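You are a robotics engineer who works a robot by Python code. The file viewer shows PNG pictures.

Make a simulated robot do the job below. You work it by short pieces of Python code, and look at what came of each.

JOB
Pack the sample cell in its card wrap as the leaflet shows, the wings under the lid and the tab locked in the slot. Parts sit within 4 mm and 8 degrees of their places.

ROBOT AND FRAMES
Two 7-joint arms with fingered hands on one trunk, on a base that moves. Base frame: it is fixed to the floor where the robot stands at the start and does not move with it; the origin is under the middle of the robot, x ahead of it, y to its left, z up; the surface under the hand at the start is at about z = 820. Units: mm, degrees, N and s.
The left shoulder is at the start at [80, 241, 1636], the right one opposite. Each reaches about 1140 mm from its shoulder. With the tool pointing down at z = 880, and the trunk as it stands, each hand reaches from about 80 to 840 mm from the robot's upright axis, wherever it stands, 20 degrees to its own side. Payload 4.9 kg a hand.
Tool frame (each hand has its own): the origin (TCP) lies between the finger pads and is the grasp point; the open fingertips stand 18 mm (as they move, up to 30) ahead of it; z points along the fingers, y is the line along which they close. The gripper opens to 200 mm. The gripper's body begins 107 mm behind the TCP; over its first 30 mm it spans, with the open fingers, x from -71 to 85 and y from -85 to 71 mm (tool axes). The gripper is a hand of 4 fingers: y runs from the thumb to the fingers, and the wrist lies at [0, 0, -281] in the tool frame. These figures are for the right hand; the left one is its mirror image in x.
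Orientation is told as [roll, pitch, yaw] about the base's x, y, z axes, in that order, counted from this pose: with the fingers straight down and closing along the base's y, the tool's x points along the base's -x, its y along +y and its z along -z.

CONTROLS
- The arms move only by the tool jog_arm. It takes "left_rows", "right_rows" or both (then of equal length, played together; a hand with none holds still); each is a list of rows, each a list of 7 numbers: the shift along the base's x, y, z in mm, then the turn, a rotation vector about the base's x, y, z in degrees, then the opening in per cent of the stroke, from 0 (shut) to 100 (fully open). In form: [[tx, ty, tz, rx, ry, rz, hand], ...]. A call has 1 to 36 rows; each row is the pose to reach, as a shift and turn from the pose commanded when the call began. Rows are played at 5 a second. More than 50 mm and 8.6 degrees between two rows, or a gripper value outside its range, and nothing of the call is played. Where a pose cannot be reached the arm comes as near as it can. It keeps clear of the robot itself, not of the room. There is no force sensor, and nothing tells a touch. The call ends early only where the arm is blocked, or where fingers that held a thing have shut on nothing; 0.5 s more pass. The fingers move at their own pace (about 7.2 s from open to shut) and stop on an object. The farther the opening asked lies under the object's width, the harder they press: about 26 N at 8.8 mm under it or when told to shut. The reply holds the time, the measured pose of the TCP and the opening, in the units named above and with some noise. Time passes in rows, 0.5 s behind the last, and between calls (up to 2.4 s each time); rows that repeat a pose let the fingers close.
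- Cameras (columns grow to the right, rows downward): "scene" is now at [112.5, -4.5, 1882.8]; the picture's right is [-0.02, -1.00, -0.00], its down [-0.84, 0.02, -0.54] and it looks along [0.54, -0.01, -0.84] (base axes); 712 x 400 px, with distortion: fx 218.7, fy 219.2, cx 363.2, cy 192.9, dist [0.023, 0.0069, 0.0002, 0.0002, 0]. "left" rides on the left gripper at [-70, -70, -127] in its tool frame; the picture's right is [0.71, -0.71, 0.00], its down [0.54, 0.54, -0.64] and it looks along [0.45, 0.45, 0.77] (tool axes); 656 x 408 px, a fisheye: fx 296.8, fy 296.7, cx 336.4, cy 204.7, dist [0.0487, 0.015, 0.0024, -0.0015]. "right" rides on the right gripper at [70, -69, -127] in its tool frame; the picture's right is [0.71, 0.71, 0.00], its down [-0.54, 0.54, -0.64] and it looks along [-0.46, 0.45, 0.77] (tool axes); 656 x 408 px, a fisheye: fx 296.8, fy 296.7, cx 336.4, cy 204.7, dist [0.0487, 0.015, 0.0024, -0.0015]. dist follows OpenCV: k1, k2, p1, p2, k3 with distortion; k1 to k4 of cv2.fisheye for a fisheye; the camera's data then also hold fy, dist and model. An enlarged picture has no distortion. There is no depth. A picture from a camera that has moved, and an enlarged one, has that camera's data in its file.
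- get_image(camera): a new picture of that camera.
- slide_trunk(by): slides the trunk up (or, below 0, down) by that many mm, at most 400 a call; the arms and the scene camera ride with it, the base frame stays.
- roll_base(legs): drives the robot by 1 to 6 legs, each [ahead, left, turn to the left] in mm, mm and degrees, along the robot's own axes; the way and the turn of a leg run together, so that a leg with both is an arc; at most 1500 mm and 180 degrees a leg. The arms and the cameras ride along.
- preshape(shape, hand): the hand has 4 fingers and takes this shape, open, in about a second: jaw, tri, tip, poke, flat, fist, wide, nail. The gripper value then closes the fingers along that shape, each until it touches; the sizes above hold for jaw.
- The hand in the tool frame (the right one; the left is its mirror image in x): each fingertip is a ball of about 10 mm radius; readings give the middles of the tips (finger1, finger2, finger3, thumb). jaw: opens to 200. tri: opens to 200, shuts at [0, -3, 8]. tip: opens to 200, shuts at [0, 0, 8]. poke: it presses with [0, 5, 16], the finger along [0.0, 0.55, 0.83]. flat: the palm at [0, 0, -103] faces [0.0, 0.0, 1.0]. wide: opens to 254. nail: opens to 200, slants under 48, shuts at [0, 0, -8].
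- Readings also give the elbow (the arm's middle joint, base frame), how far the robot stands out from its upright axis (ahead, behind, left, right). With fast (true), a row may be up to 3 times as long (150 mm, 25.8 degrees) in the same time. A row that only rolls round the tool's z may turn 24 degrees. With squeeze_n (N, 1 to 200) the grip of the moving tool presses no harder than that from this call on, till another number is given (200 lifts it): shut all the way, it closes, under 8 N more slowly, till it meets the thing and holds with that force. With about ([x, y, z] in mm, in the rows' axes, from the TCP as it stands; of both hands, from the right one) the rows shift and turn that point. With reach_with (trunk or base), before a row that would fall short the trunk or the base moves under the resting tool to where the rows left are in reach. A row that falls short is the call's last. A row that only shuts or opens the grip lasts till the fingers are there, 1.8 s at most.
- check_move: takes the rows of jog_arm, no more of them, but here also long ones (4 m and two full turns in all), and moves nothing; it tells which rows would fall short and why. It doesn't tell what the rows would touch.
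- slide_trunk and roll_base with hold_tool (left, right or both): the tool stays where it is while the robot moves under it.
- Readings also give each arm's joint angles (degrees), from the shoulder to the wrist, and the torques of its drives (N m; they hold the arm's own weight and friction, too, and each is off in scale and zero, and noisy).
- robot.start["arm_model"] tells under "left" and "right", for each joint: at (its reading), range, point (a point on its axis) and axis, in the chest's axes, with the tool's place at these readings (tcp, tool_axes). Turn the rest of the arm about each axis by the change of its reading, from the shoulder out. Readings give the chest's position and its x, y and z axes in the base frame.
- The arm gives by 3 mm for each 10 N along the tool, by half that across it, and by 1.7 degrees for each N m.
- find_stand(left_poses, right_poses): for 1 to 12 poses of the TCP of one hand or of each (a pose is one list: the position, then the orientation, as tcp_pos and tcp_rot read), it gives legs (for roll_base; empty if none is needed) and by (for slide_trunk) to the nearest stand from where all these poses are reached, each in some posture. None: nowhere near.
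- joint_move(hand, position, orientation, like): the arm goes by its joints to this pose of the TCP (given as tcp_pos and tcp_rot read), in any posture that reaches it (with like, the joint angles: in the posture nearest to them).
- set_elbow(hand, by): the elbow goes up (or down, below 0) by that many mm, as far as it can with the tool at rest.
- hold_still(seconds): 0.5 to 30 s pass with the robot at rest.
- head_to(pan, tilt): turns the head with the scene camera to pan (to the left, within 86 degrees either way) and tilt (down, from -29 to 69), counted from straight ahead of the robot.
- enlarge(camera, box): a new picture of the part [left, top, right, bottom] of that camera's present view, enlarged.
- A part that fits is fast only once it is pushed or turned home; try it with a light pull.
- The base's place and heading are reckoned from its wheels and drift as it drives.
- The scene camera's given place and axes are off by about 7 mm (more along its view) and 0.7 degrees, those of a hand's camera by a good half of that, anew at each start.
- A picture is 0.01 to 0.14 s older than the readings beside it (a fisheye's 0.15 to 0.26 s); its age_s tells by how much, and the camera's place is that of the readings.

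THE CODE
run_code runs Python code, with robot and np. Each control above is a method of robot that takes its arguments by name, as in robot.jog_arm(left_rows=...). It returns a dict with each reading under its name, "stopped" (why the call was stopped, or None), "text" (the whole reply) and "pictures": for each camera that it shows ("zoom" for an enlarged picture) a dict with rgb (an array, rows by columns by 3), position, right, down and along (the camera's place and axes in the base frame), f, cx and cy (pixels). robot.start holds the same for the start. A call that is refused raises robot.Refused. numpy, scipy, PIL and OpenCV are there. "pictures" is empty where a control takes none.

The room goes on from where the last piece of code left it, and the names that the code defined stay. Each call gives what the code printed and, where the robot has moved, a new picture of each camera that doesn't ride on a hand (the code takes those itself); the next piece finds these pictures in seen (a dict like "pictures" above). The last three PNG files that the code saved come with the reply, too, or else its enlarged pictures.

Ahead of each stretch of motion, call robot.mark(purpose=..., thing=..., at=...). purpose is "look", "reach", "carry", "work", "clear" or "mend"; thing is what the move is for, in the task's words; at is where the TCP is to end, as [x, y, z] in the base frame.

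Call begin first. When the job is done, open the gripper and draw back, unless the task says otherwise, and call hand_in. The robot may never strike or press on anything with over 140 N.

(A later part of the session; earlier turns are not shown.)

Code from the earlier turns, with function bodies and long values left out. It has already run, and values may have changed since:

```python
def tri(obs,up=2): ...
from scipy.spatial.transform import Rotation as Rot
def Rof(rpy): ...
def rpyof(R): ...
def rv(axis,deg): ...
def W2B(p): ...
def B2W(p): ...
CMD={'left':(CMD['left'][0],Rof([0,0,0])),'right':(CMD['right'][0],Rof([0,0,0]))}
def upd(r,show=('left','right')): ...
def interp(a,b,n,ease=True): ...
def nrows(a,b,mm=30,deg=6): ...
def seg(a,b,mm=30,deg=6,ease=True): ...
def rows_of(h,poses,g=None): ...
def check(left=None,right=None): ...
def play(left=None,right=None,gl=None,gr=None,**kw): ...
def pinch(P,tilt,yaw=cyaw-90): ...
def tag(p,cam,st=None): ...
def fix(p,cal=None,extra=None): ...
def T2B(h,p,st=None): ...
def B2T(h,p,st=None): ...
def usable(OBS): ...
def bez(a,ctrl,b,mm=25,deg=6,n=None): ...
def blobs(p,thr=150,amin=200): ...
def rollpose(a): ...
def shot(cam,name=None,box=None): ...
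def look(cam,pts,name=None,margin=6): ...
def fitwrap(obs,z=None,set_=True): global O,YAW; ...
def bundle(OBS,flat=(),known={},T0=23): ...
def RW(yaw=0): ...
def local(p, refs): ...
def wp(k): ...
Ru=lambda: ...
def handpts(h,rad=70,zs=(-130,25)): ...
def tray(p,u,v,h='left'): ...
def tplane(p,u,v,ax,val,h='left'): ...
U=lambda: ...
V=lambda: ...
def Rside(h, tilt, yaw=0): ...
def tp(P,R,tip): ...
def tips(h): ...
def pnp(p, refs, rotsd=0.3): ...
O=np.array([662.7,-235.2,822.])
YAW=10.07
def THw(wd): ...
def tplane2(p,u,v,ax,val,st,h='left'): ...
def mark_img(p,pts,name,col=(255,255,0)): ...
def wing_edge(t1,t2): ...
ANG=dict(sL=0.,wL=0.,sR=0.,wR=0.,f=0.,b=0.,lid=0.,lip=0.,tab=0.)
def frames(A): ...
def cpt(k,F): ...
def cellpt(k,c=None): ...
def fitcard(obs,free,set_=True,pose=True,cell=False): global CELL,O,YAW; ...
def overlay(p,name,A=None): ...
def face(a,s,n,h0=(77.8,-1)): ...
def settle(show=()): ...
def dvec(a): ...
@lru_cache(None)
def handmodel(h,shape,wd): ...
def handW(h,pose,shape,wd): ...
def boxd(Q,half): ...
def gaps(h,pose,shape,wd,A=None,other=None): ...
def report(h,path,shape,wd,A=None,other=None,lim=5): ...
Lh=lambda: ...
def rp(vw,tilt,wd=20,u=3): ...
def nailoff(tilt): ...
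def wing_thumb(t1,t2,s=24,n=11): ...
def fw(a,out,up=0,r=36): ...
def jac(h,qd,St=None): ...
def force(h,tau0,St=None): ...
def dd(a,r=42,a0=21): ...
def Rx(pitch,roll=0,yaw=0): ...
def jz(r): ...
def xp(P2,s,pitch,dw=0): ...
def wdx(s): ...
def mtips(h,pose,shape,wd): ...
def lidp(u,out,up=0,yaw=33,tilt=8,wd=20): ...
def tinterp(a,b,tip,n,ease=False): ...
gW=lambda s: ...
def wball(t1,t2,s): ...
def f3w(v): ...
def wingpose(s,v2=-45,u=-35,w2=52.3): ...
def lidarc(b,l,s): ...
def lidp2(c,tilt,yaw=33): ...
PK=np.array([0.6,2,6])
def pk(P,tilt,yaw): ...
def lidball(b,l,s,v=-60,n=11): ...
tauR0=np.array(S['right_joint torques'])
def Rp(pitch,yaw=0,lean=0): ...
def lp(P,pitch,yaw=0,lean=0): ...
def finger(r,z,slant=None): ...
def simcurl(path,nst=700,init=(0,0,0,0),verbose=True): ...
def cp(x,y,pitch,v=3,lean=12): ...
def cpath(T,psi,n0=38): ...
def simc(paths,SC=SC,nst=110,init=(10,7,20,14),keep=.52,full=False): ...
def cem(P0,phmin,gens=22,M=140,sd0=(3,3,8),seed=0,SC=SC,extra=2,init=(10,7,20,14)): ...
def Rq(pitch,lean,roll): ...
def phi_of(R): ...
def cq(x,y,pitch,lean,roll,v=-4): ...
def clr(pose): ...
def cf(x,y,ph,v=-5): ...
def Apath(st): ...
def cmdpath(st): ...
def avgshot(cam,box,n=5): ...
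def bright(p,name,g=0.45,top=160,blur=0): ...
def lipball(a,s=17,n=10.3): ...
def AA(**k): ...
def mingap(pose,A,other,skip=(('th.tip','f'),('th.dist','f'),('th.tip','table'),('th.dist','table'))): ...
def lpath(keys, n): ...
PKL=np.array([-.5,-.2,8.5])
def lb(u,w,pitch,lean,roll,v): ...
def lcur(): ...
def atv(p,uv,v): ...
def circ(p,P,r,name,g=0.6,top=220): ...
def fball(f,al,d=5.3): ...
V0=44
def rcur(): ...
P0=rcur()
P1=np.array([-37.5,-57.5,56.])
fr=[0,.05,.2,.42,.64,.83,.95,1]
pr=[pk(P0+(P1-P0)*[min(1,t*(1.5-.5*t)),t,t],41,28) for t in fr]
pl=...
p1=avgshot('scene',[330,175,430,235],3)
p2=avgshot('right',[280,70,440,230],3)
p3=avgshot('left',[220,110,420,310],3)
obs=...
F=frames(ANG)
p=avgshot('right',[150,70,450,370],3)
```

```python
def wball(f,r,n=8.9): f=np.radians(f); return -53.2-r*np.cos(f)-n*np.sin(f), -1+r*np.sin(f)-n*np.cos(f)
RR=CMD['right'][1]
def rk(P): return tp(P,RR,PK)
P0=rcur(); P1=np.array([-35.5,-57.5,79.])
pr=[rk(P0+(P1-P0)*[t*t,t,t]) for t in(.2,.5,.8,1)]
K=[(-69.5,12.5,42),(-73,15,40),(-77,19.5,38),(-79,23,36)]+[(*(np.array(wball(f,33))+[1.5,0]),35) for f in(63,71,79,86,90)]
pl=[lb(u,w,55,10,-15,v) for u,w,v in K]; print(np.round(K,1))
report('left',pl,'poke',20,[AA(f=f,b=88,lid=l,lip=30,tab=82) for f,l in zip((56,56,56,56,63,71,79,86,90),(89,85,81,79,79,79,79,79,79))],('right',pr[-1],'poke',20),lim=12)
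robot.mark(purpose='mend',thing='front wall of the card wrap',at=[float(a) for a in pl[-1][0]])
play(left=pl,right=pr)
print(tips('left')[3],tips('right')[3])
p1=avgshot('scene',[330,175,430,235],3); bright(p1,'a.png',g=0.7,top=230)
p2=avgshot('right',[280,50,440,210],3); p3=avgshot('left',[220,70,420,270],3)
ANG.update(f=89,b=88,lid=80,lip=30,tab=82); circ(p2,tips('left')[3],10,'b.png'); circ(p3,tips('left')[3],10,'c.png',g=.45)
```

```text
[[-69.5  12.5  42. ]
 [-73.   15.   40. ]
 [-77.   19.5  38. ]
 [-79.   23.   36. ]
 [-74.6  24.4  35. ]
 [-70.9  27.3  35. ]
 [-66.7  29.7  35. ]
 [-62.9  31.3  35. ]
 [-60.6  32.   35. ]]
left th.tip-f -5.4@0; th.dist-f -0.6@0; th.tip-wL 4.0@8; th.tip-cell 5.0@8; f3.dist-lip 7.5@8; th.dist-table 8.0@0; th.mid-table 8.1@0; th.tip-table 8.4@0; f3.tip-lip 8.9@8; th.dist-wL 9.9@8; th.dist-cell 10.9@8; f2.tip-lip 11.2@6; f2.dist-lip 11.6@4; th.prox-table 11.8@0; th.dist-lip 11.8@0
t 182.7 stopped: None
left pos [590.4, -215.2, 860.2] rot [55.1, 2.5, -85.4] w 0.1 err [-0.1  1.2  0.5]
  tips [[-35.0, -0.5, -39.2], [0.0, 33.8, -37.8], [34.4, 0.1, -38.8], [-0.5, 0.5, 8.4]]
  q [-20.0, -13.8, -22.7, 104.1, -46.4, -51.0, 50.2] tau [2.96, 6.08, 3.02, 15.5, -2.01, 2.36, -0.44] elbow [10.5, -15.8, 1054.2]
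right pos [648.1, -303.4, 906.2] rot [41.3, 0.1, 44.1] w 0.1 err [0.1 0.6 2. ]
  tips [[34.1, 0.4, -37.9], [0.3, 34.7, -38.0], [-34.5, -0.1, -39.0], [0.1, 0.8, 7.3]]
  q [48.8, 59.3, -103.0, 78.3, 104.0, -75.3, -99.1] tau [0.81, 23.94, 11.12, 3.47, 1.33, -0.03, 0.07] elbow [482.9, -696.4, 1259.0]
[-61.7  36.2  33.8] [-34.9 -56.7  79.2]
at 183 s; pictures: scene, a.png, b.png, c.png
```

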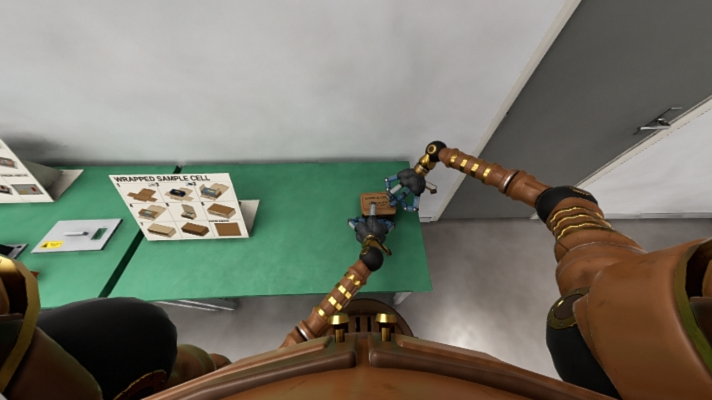

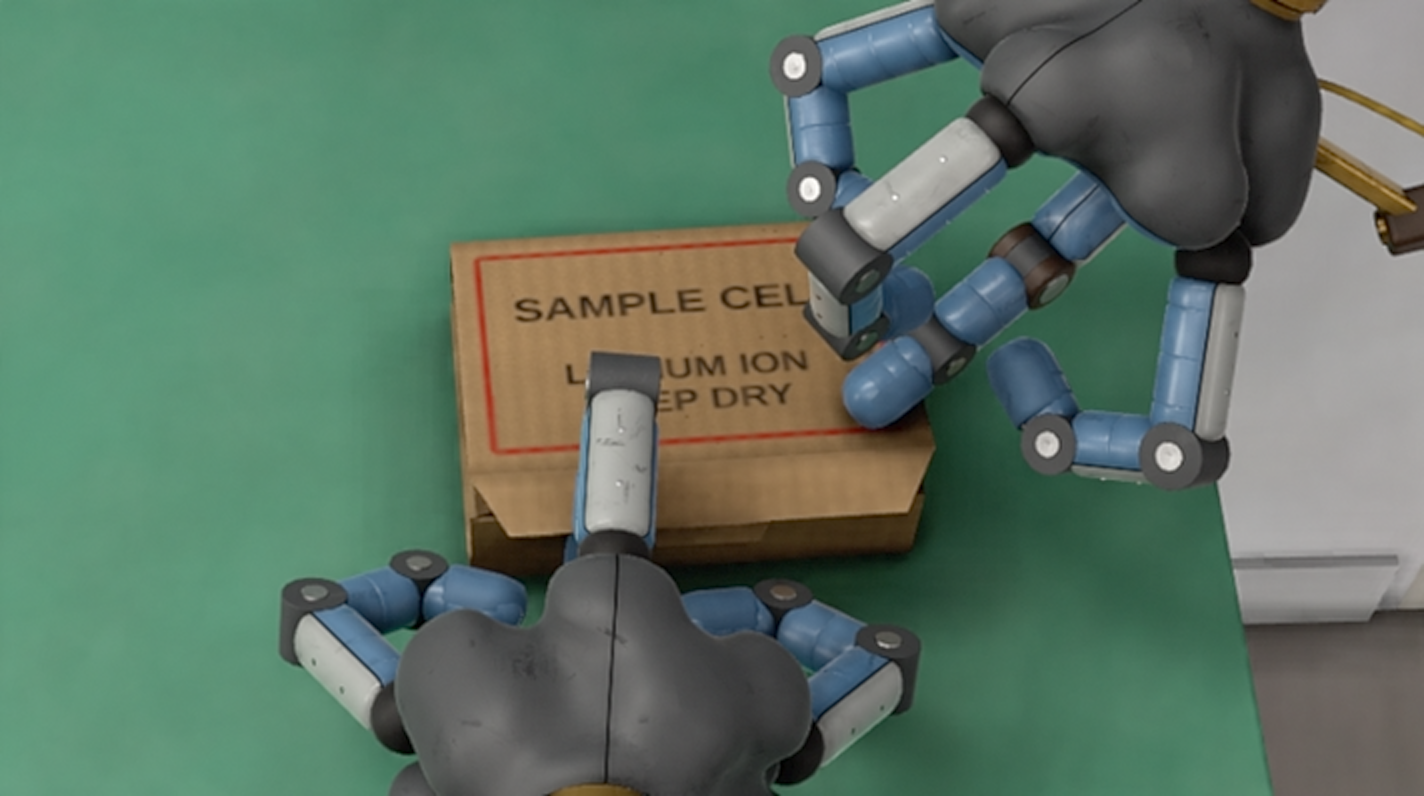

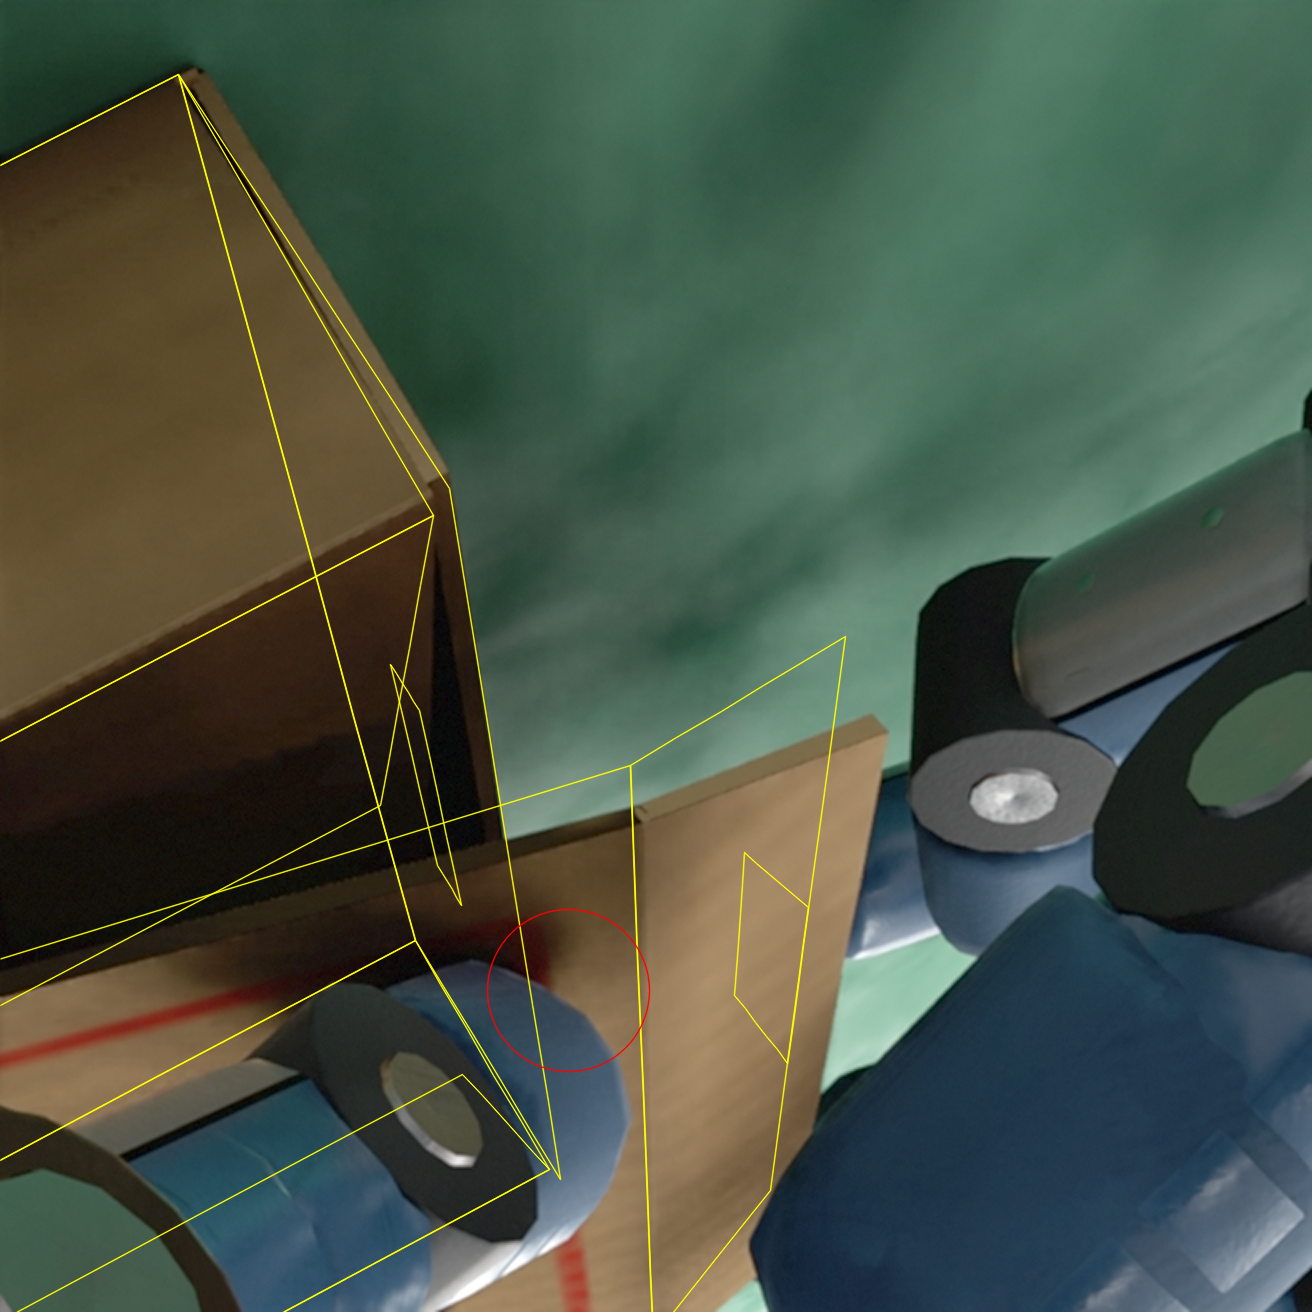

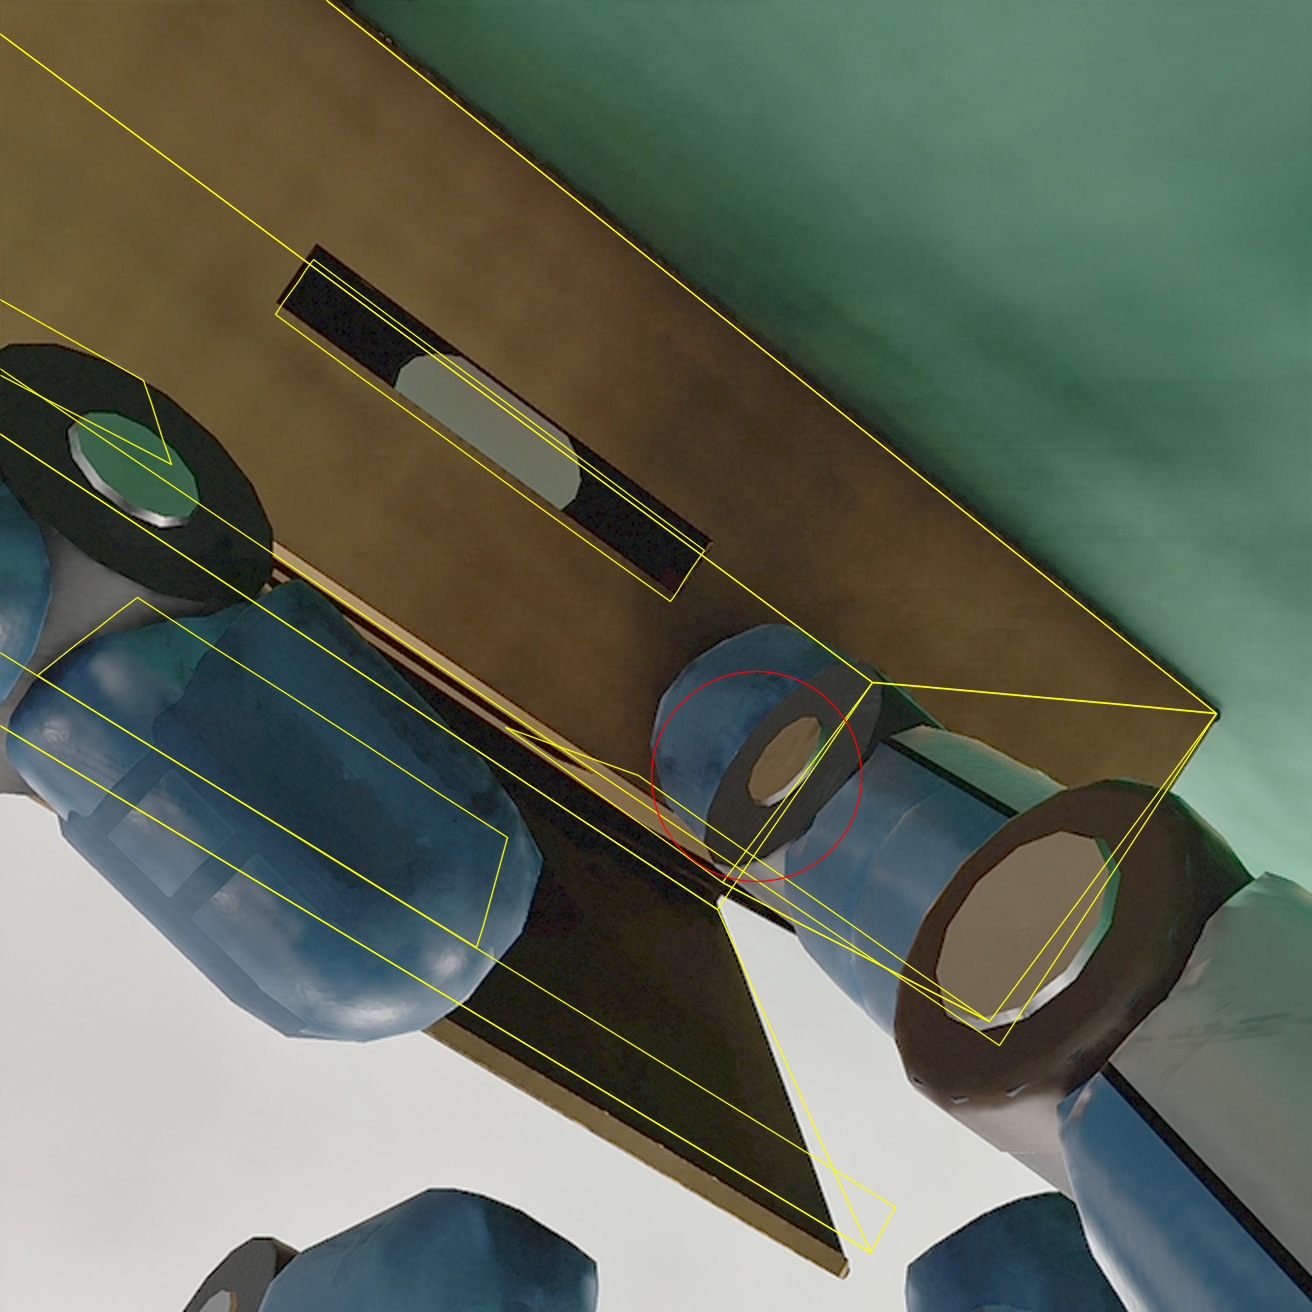

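```python
obs=[('lidL-',p1,(470,472)),('lidR-',p1,(934,446)),('lipR-',p1,(908,511)),('lipL-',p1,(508,535)),('fR.',p1,(923,494)),('fL.',p1,(471,519)),('backL-',p1,(450,243)),('tabR-',p1,(759,541)),('tabR0-',p1,(770,522)),('bFL-',p1,(471,576)),('bFR-',p1,(910,550)),
('lidR.',p2,(642,813)),('lipR.',p2,(878,723)),('fR.',p2,(438,479)),('bFR.',p2,(193,76)),
('lidL-',p3,(846,1277)),('slot1-',p3,(277,301)),('slot2-',p3,(317,243)),('slot3-',p3,(713,542)),('bFL-',p3,(1221,714))]
fitcard(obs,['f','b','lid','lip','tab'],set_=True)
F=frames(ANG)
for k in('fL.','lidL.','lipL.','tabL.','slot3-','slot4-'): print(k,cpt(k,F))
print(O,YAW,tips('left')[3],tips('right')[3],lcur(),rcur())
```

```text
pose d [ 0.2 -0.8 -0.7] cell [ 3.6  0.2 -0.3] {'f': (90.2, 0.5), 'b': (86.2, 0.4), 'lid': (79.7, 0.5), 'lip': (21.5, 1.1), 'tab': (76.5, 4.9)} cam shifts {('scene', 182.7): array([ 0.3, -0.2, -0.1]), ('right', 182.7): array([-0.4,  1.6, -1.2]), ('left', 182.7): array([-1.7,  0. , -0.5])} worst bFL- 4.5
fL. [-53.1  77.1  41.6]
lidL. [-51.8  77.5  71.1]
lipL. [-74.4  65.6  68.1]
tabL. [-75.4  17.2  58.9]
slot3- [-54.1  21.7  18. ]
slot4- [-54.1  21.7  24. ]
[ 666.1 -237.3  822. ] 12.09777473641553 [-62.3  36.2  33.8] [-34.5 -56.3  79.2] (np.float64(-61.26211761582608), np.float64(32.00000000000005), np.float64(35.05074497663402)) [-35.1 -57.1  79. ]
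at 183 s; pictures: none, as the robot has not moved
```

```python
P0=rcur()
pr=[rk([u,-57.1,w]) for u,w in((-36.8,76),(-39,69.5),(-40.7,62),(-41.7,55.5),(-42,50),(-42,46))]
RL=CMD['left'][1]
def lk(u,w,v): return tp([u-1.5,v,w+.7],RL,PKL)
pl=[lk(-61.3,w,35) for w in(32,32,31.5,31,30,29)]
robot.mark(purpose='work',thing='lid of the card wrap',at=[float(a) for a in pr[-1][0]])
play(left=pl,right=pr)
print(tips('left')[3],tips('right')[3],force('right',tauR0))
p1=avgshot('scene',[330,175,430,235],3); bright(p1,'a.png',g=0.7,top=230)
p2=avgshot('right',[290,80,410,200],3); p3=avgshot('left',[220,70,420,270],3)
ANG.update(f=90,b=90,lid=90.8,lip=15); bright(p2,'b.png',g=.55,top=220); circ(p3,tips('left')[3],10,'c.png',g=.45)
```

```text
t 184.4 stopped: None
left pos [590.9, -216.0, 856.0] rot [55.1, 2.4, -85.4] w 0.1 err [ 0.4  0.4 -0.7]
  tips [[-35.0, -0.5, -39.2], [0.0, 33.8, -37.8], [34.4, 0.1, -38.8], [-0.5, 1.5, 7.4]]
  q [-20.0, -13.8, -22.7, 103.6, -46.8, -50.6, 50.8] tau [3.22, 6.97, 3.21, 15.1, -1.49, 1.8, -0.56] elbow [10.5, -15.8, 1054.2]
right pos [641.4, -308.8, 875.7] rot [41.4, 0.1, 44.0] w 0.1 err [ 0.1 -3.4  4.5]
  tips [[34.1, 0.4, -37.9], [0.3, 34.7, -38.0], [-34.5, -0.1, -39.0], [-0.2, 5.5, 5.1]]
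  q [48.6, 57.5, -104.3, 75.5, 103.4, -74.1, -101.8] tau [0.0, 21.06, 8.08, 2.82, 0.4, 0.24, 0.12] elbow [477.2, -691.1, 1245.1]
[-62.3  35.3  31. ] [-43.  -58.3  53.5] (array([-0.3,  2.2, -8.1]), array([ 0.8, -1.3,  0.4,  0.4, -0.1,  0. ,  0. ]))
at 184 s; pictures: scene, a.png, b.png, c.png
```

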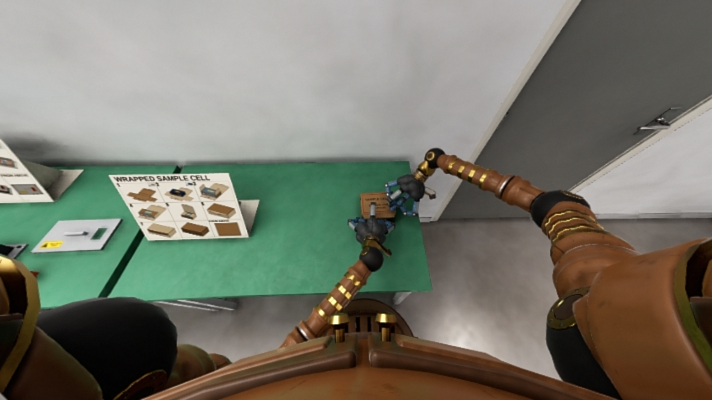

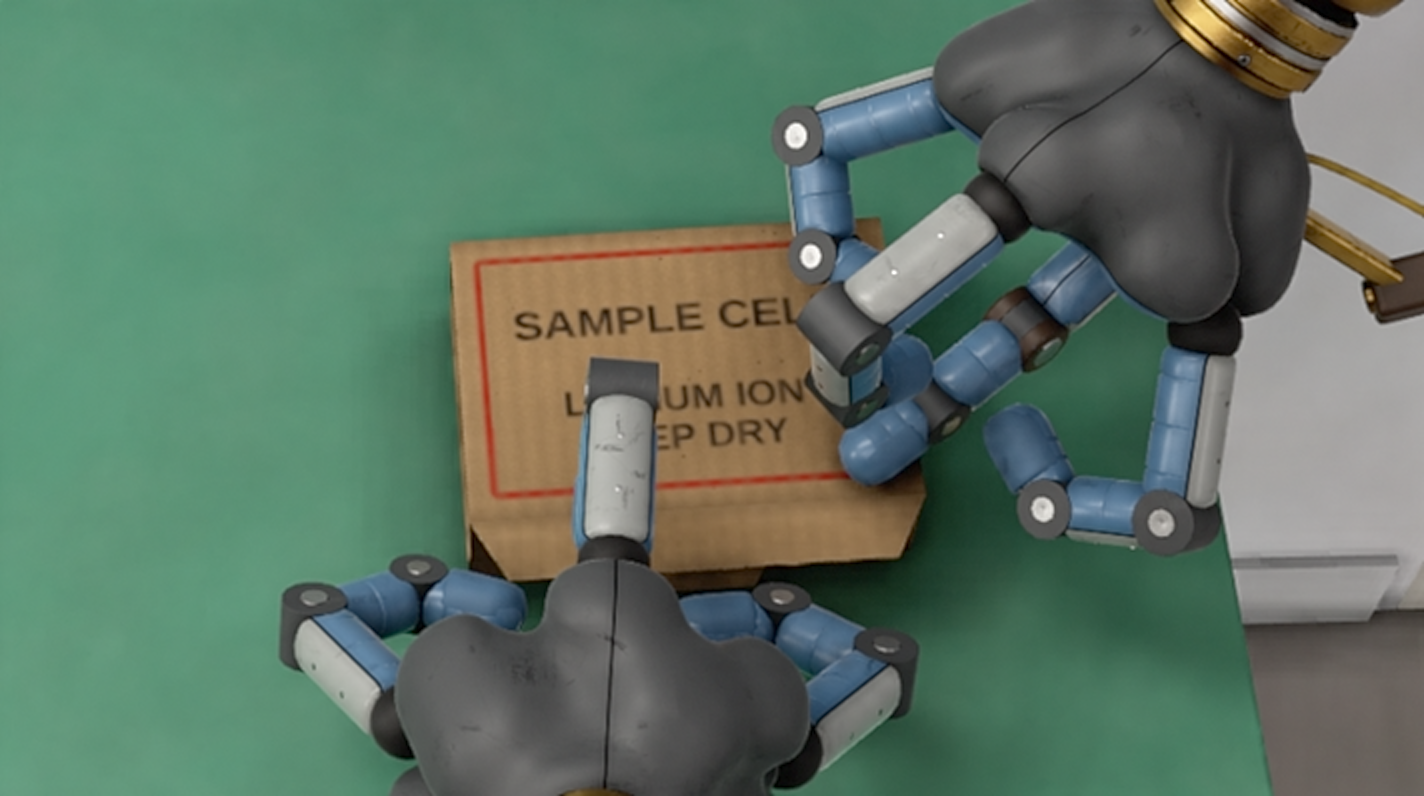

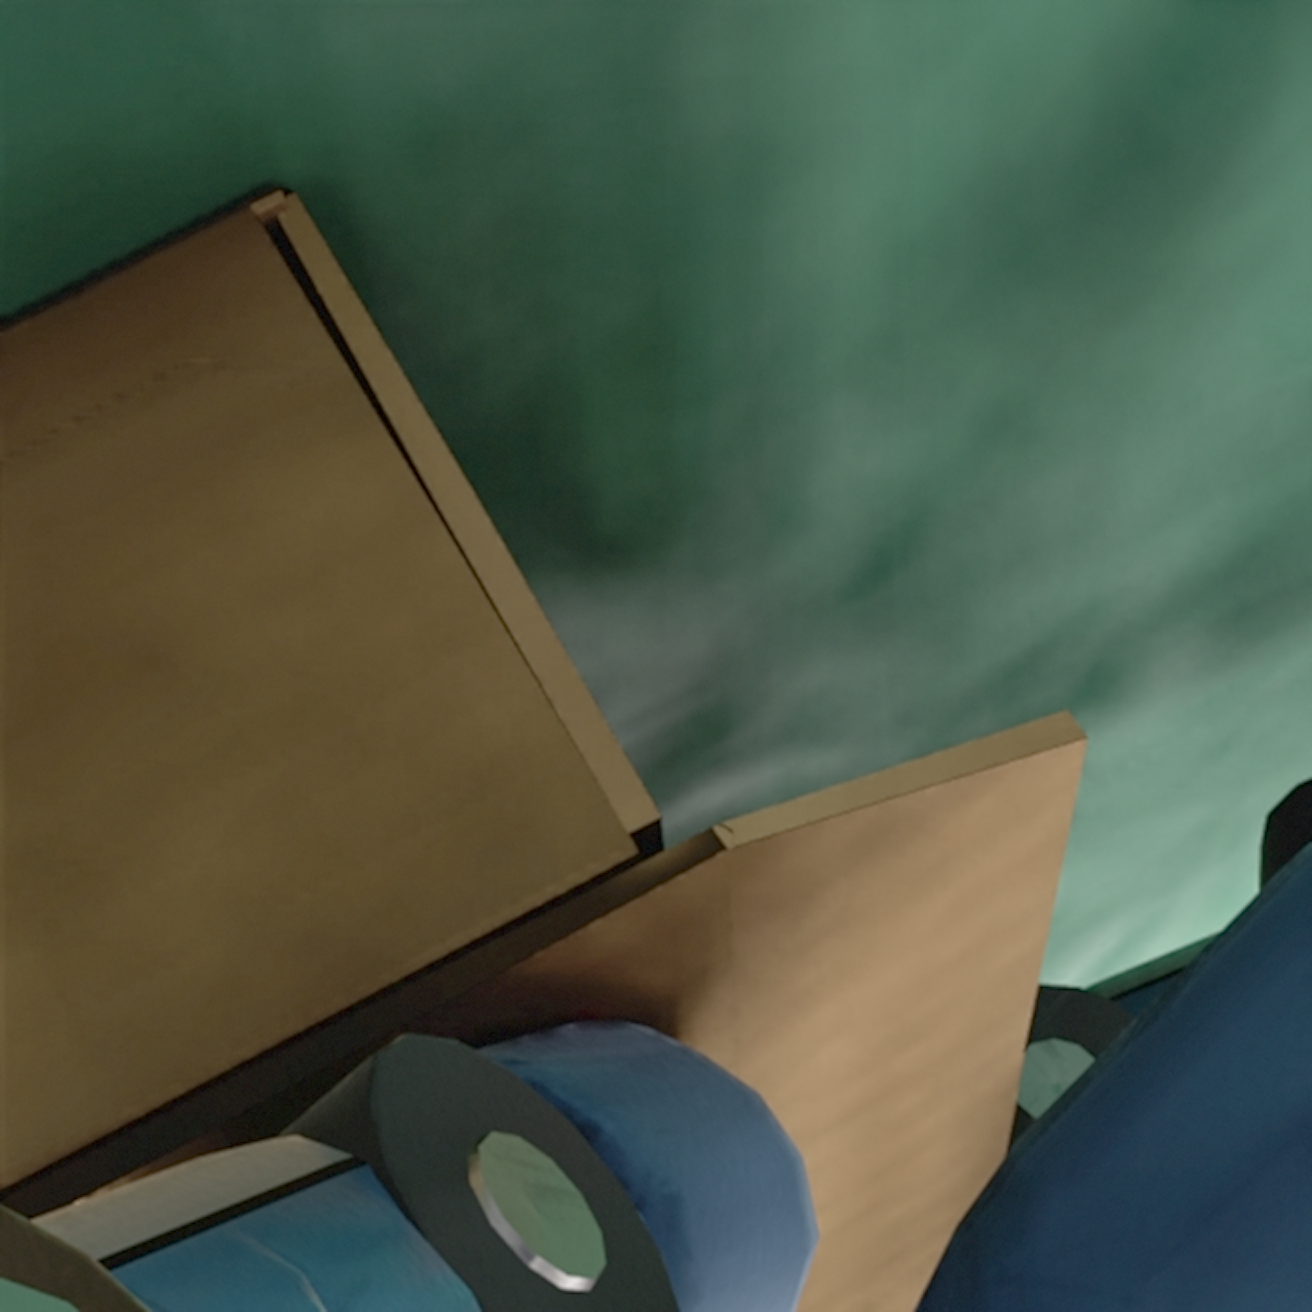

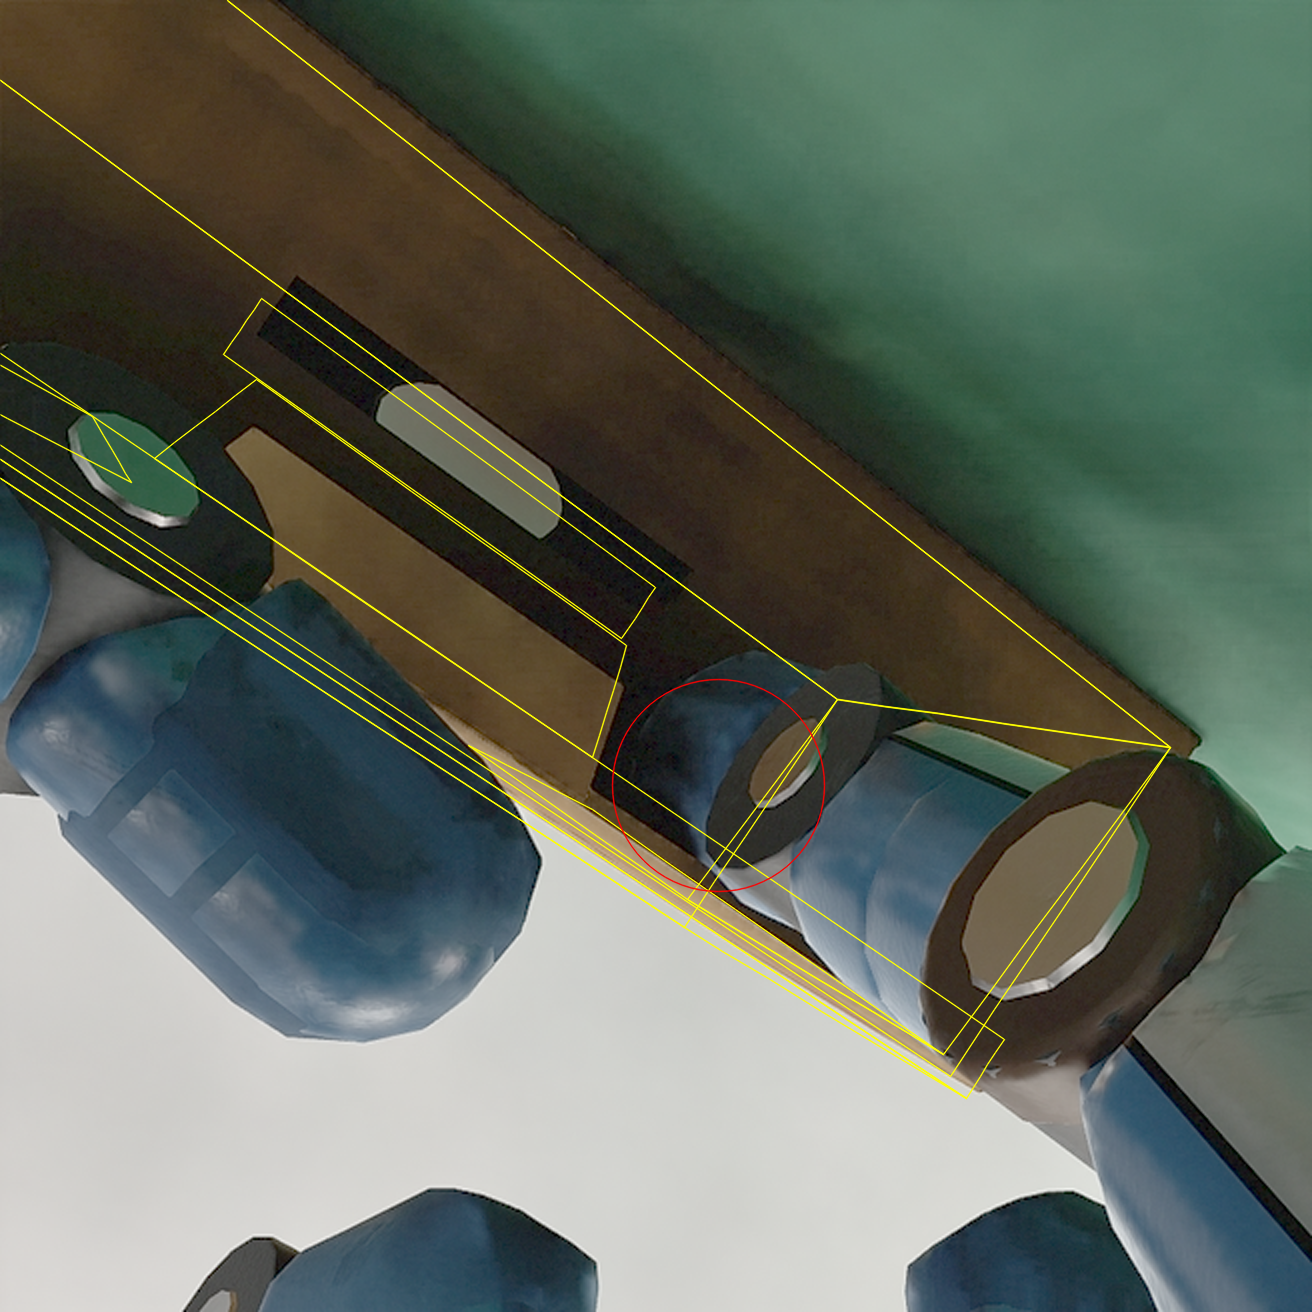

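```python
pr=[rk([-42,-57.1,w]) for w in(43.5,41.5)]
robot.mark(purpose='work',thing='lid of the card wrap',at=[float(a) for a in pr[-1][0]])
play(right=pr)
print(tips('left')[3],tips('right')[3],force('right',tauR0))
p2=avgshot('right',[325,130,385,190],4); bright(p2,'b.png',g=.5,top=220)
p3=avgshot('left',[220,70,420,270],3); bright(p3,'c.png',g=.45,top=220)
```

```text
t 185.3 stopped: None
right pos [641.8, -308.1, 873.3] rot [41.4, 0.1, 44.0] w 0.1 err [ 0.5 -2.7  6.6]
  tips [[34.1, 0.4, -37.9], [0.3, 34.7, -38.0], [-34.5, -0.1, -39.0], [-1.0, 7.1, 4.6]]
  q [48.5, 57.3, -104.2, 75.0, 103.4, -74.1, -102.1] tau [-1.18, 18.18, 5.92, 1.84, -0.19, 0.45, 0.14] elbow [477.9, -690.7, 1242.5]
[-62.3  35.9  28.9] [-42.2 -56.5  52.5] (array([ -0.8,   4.1, -14.1]), array([ 0.6, -1.5,  0.6, -0. , -0.1, -0. ,  0.1]))
at 185 s; pictures: scene, b.png, c.png
```

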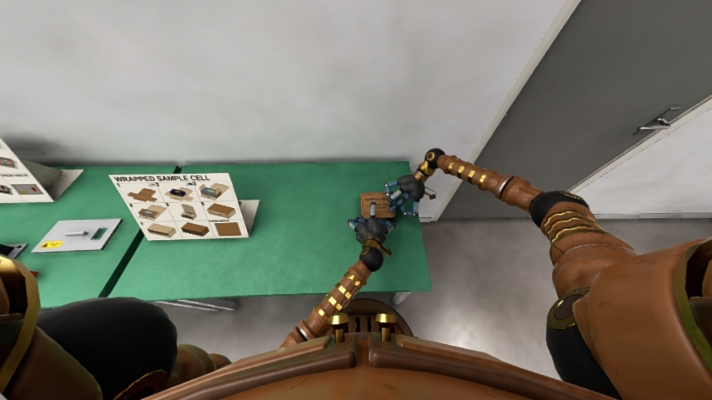

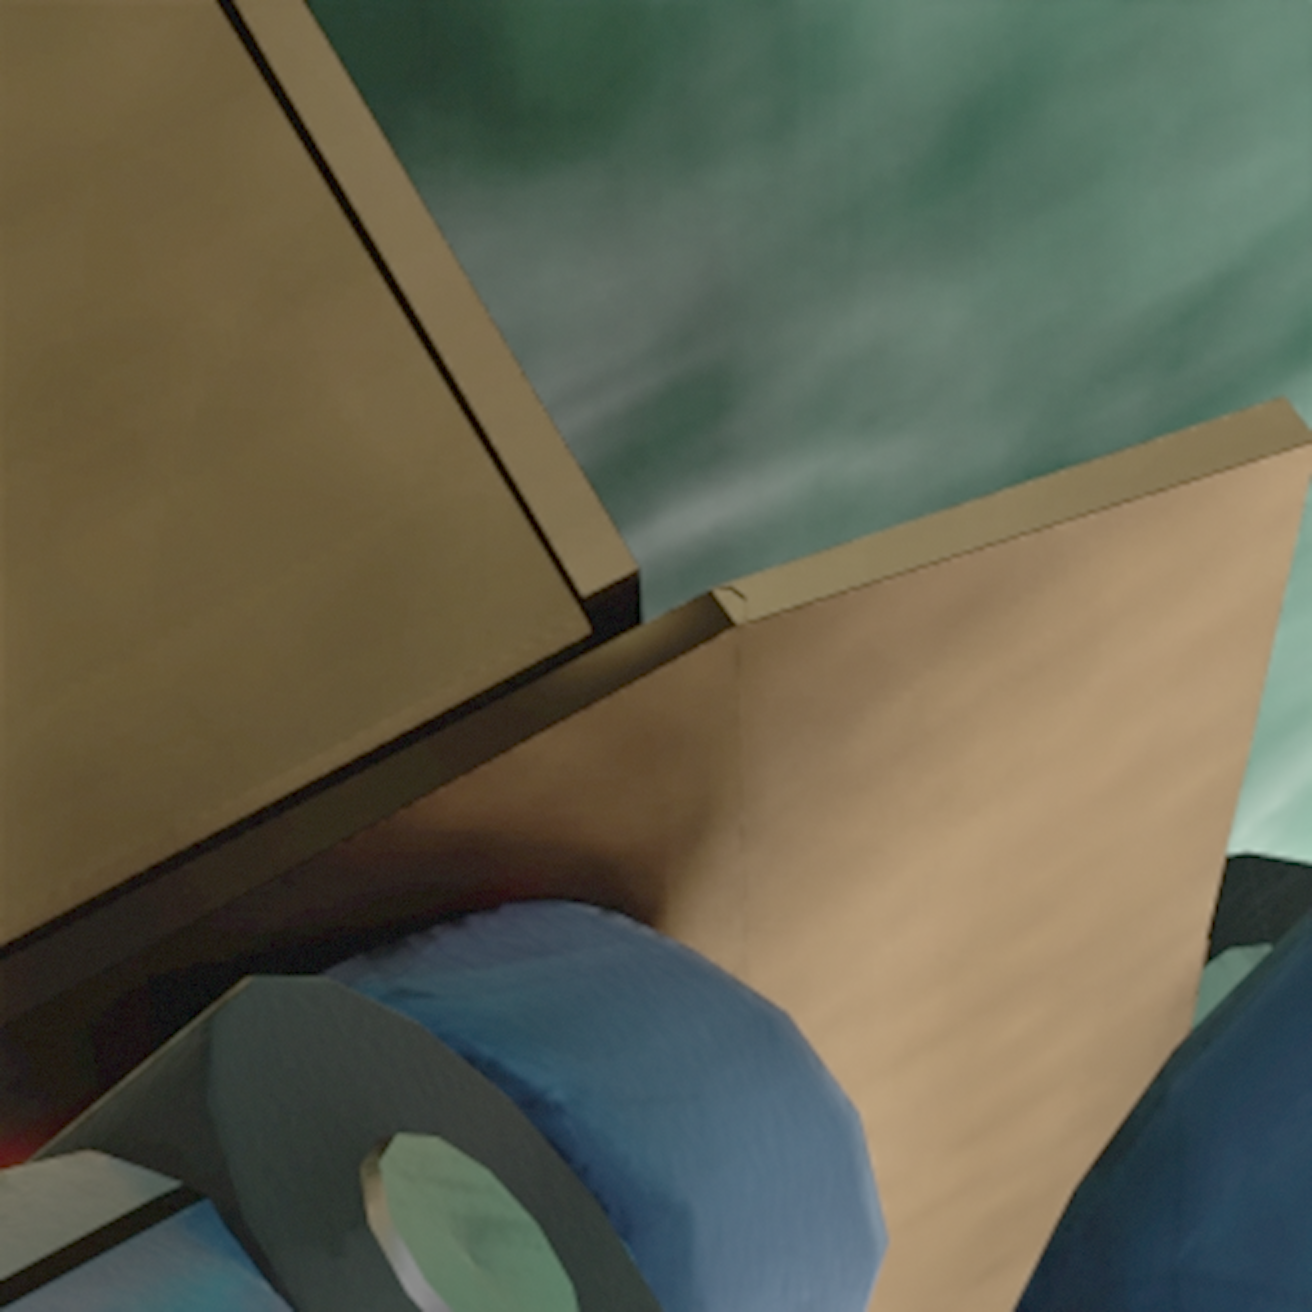

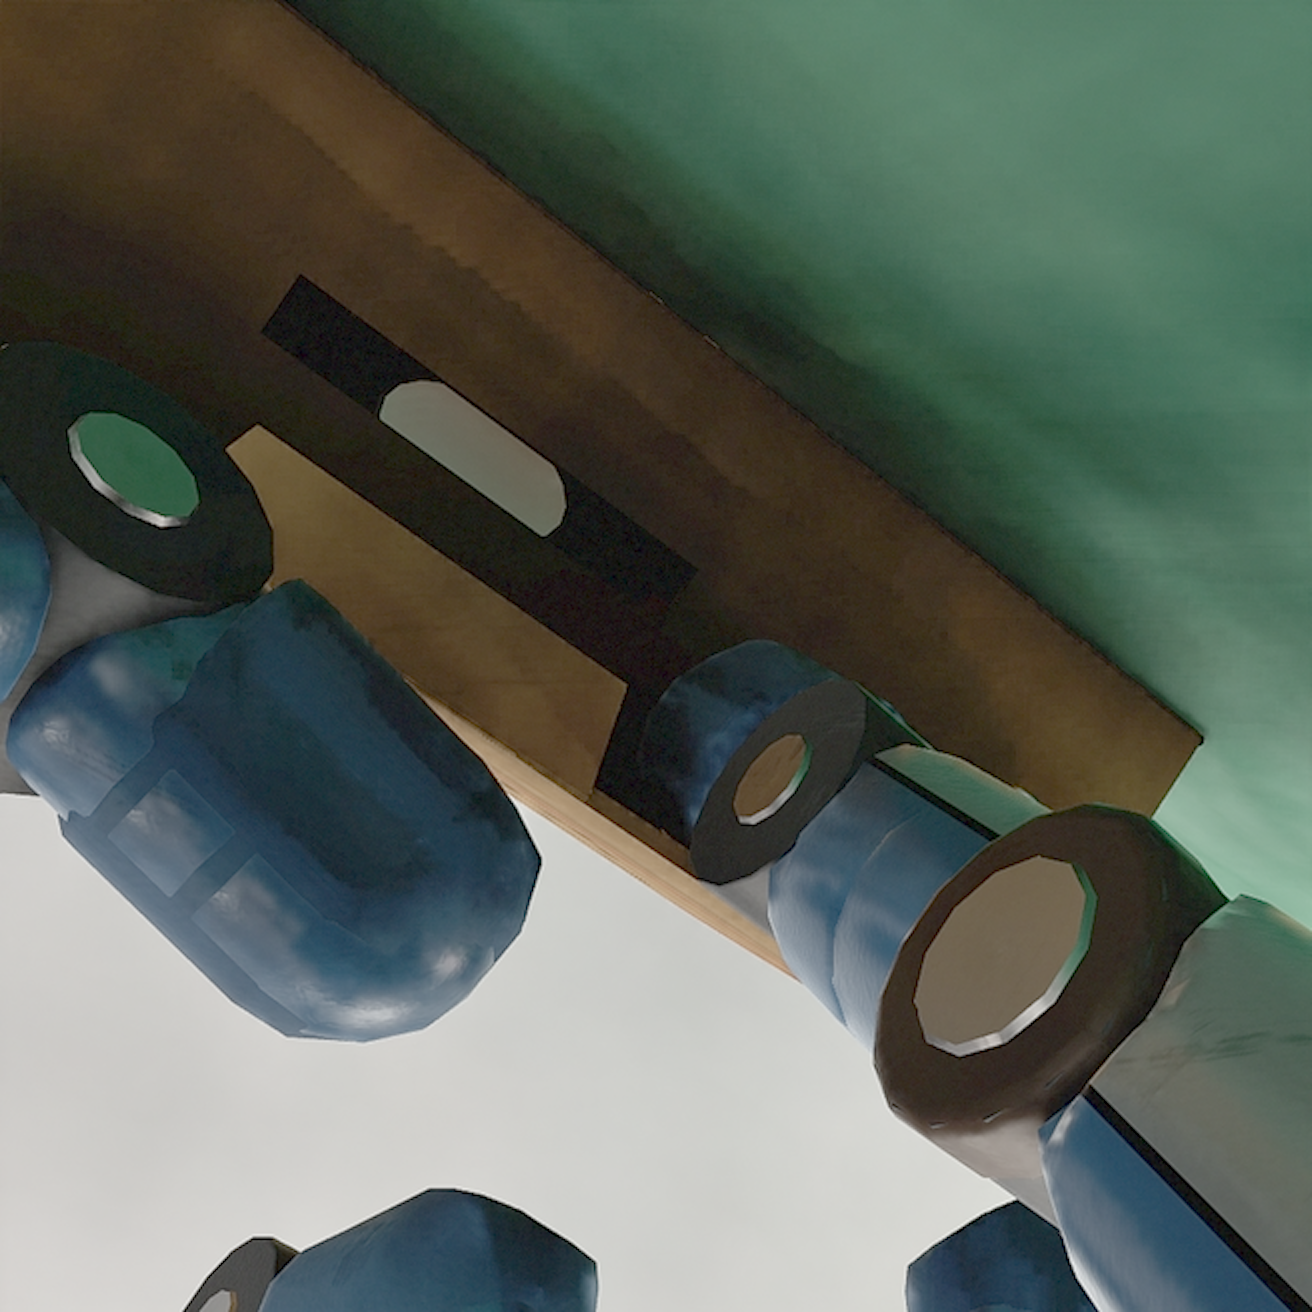

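```python
ANG.update(f=90,b=87,lid=93,lip=12)
F=frames(ANG); print(cpt('lidL.',F))
HG=np.array([-55.6,44.1])
def Rr_(tilt,yaw,pitch): return rv(V(),-pitch)@Rside('right',tilt,yaw)
def lipP(a,s,v,n=10.3,hg=None):
    hg=HG if hg is None else hg; x,y=lipball(a,s,n); return np.array([hg[0]-x,v,hg[1]-y])
def mg(h,pose,A,other,skip):
    g=gaps(h,pose,'poke',20,A,other); o={k:v for k,v in g.items() if k[1]=='otherhand'}; b={k:v for k,v in g.items() if k[1]!='otherhand' and k[0] not in skip}
    k=min(o,key=o.get); k2=min(b,key=b.get); return f'hand {o[k]:.0f} {k[0]} | box {b[k2]:.1f} {k2[0]}-{k2[1]}'
L1=('left',lk(-64,20,35),'poke',20); Pl=lipP(55,18,10); L2=('left',tp(Pl,Rq(50,10,-15),PKL),'poke',20)
print('cur',np.degrees(Rot.from_matrix(RR@Rr_(41,32,0).T).magnitude()))
for tilt in(41,30,20):
  for yaw in(45,32,15,0):
    for pitch in(0,15,30):
        R=Rr_(tilt,yaw,pitch); pose=tp(lipP(50,13,-55),R,PK); d=Ru().T@R@np.array([0,.55,.83]); dn=d@[-.766,0,.643]
        if dn<-.02: print(tilt,yaw,pitch,'dn %.2f'%dn,'rot %.0f'%np.degrees(Rot.from_matrix(RR@R.T).magnitude()),mg('right',pose,AA(lip=50),L1,('th.tip','th.dist')),'||',mg('right',pose,AA(lip=50),L2,('th.tip','th.dist')).split('|')[0])
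print([ (j['range']) for j in robot.start['arm_model']['right']['joints']] if 'joints' in robot.start['arm_model']['right'] else robot.start['arm_model']['right'].keys())
```

```text
[-55.7  77.5  44.1]
cur 0.02109059871013698
41 32 30 dn -0.08 rot 30 hand 18 f2.dist | box 2.2 th.mid-lid || hand 8 f2.mid 
41 15 15 dn -0.08 rot 23 hand 24 f1.dist | box 2.4 th.mid-lid || hand 11 f1.mid 
41 15 30 dn -0.16 rot 34 hand 21 f2.mid | box 5.3 th.mid-lid || hand 11 f2.dist 
41 0 0 dn -0.17 rot 32 hand 12 f1.dist | box 6.5 th.mid-lid || hand -10 f1.mid 
41 0 15 dn -0.22 rot 35 hand 10 f1.dist | box 8.6 th.mid-lid || hand 2 f1.mid 
41 0 30 dn -0.25 rot 44 hand 14 f1.dist | box 10.5 th.mid-lid || hand 10 f1.dist 
30 45 30 dn -0.20 rot 40 hand 2 f2.mid | box 7.9 th.mid-lid || hand 0 f2.dist 
30 32 15 dn -0.09 rot 23 hand 19 f2.mid | box 3.3 th.mid-lid || hand 13 f2.dist 
30 32 30 dn -0.26 rot 37 hand 2 f2.mid | box 7.5 th.mid-lid || hand 1 f2.dist 
30 15 0 dn -0.11 rot 20 hand 21 f2.mid | box 2.5 th.mid-lid || hand -2 f2.mid 
30 15 15 dn -0.23 rot 28 hand 19 f1.dist | box 6.2 th.mid-lid || hand 3 f1.mid 
30 15 30 dn -0.34 rot 40 hand 9 f2.mid | box 9.7 th.mid-lid || hand 6 f2.dist 
30 0 0 dn -0.29 rot 34 hand 9 f1.dist | box 8.0 th.mid-lid || hand -16 f1.mid 
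30 0 15 dn -0.36 rot 38 hand 4 f1.dist | box 11.0 th.mid-lid || hand -5 f1.dist 
30 0 30 dn -0.42 rot 47 hand 7 f1.dist | box 13.7 th.mid-lid || hand 2 f1.dist 
20 45 15 dn -0.16 rot 35 hand 4 f2.mid | box 7.9 th.mid-lid || hand 1 f2.dist 
20 45 30 dn -0.36 rot 48 hand -5 f2.prox | box 12.2 th.mid-lid || hand -8 f2.dist 
20 32 0 dn -0.06 rot 21 hand 15 f2.mid | box 3.7 th.mid-lid || hand -0 f2.prox 
20 32 15 dn -0.24 rot 32 hand 8 f2.mid | box 8.0 th.mid-lid || hand 4 f2.dist 
20 32 30 dn -0.41 rot 45 hand -5 f2.prox | box 12.3 th.mid-lid || hand -8 f2.dist 
20 15 0 dn -0.22 rot 27 hand 6 f2.mid | box 6.1 th.mid-lid || hand -8 f2.prox 
20 15 15 dn -0.37 rot 35 hand 11 f2.mid | box 10.1 th.mid-lid || hand -3 f1.mid 
20 15 30 dn -0.49 rot 46 hand 3 f2.prox | box 13.9 th.mid-lid || hand -1 f2.dist 
20 0 0 dn -0.38 rot 38 hand 3 f2.mid | box 10.2 th.mid-lid || hand -19 f2.mid 
20 0 15 dn -0.48 rot 43 hand -1 f1.dist | box 13.8 th.mid-lid || hand -11 f1.dist 
20 0 30 dn -0.56 rot 52 hand 0 f1.dist | box 16.9 th.mid-lip || hand -5 f1.tip 
dict_keys(['at', 'range', 'point', 'axis', 'slides', 'tcp', 'tool_axes'])
at 185 s; pictures: none, as the robot has not moved
```

```python
K=[(-42,-57,49,41,32,0),(-43,-57,56,41,31,0),(-46,-57.5,60,41,28,2),(-52,-58,61,40,24,5),(-59,-59,60,39,19,8),(-65,-59.5,58,38,15,11),(-68,-60,55,38,14,12)]
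pr=[tp(k[:3],Rr_(*k[3:]),PK) for k in K]
Lc=('left',CMD['left'],'poke',20)
fut=[tp([-69,-60,42],Rr_(38,14,12),PK)]
report('right',pr+fut,'poke',20,[AA(lip=15)]*7+[AA(lip=50)],Lc,lim=10)
print(robot.start['arm_model']['right']['range'])
if check(right=pr+fut):
    robot.mark(purpose='reach',thing='lip of the lid',at=[float(a) for a in pr[-1][0]])
    play(right=pr)
    print(tips('left')[3],tips('right')[3],force('right',tauR0))
    p1=avgshot('scene',[330,175,430,235],3); bright(p1,'a.png',g=0.7,top=230)
    p2=avgshot('right',[270,80,430,240],3); bright(p2,'b.png',g=.55,top=220)
    p3=avgshot('left',[220,70,420,270],3); bright(p3,'c.png',g=.45,top=220)
```

```text
right th.tip-lid -6.1@0; th.dist-lid -4.9@0; th.tip-lip -2.6@7; th.dist-lip -2.4@7; th.tip-cell -1.0@0; th.tip-wR -0.1@0; th.dist-cell 0.2@0; th.dist-wR 0.5@0; th.mid-lid 2.4@0; th.dist-f 2.7@7; th.dist-sR 2.9@0; th.tip-f 3.0@0; th.tip-sR 7.5@0; th.mid-f 8.0@7; th.mid-wR 8.5@0; th.mid-sR 8.7@0; th.mid-cell 8.8@0; th.mid-lip 9.0@7
[[-107.0, 107.0], [-66.0, 124.0], [-147.0, 147.0], [2.0, 147.0], [-164.0, 164.0], [-115.0, 115.0], [-172.0, 172.0]]
every row is in reach
right fingertips at the last pose, as now bent (base frame): [[587.0, -353.0, 893.0], [600.0, -314.0, 920.0], [647.0, -324.0, 907.0], [609.0, -309.0, 870.0]]
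t 187.2 stopped: None
right pos [614.7, -316.5, 883.4] rot [35.4, -11.7, 26.3] w 0.1 err [ 0.4 -1.7  2.6]
  tips [[34.1, 0.4, -37.9], [0.3, 34.7, -38.0], [-34.5, -0.1, -39.0], [0.3, -5.3, 10.6]]
  q [68.8, 56.2, -114.3, 100.4, 84.0, -53.9, -80.8] tau [-0.07, 16.42, 9.2, 5.2, 0.63, 0.51, 0.25] elbow [380.0, -779.4, 1234.1]
[-64.5  36.7  26. ] [-65.3 -64.4  49.9] (array([ 2.8,  7.3, -6.8]), array([ 2.8, -5. ,  0.5,  1.4, -0.9, -0.1,  0.2]))
at 187 s; pictures: scene, a.png, b.png, c.png
```

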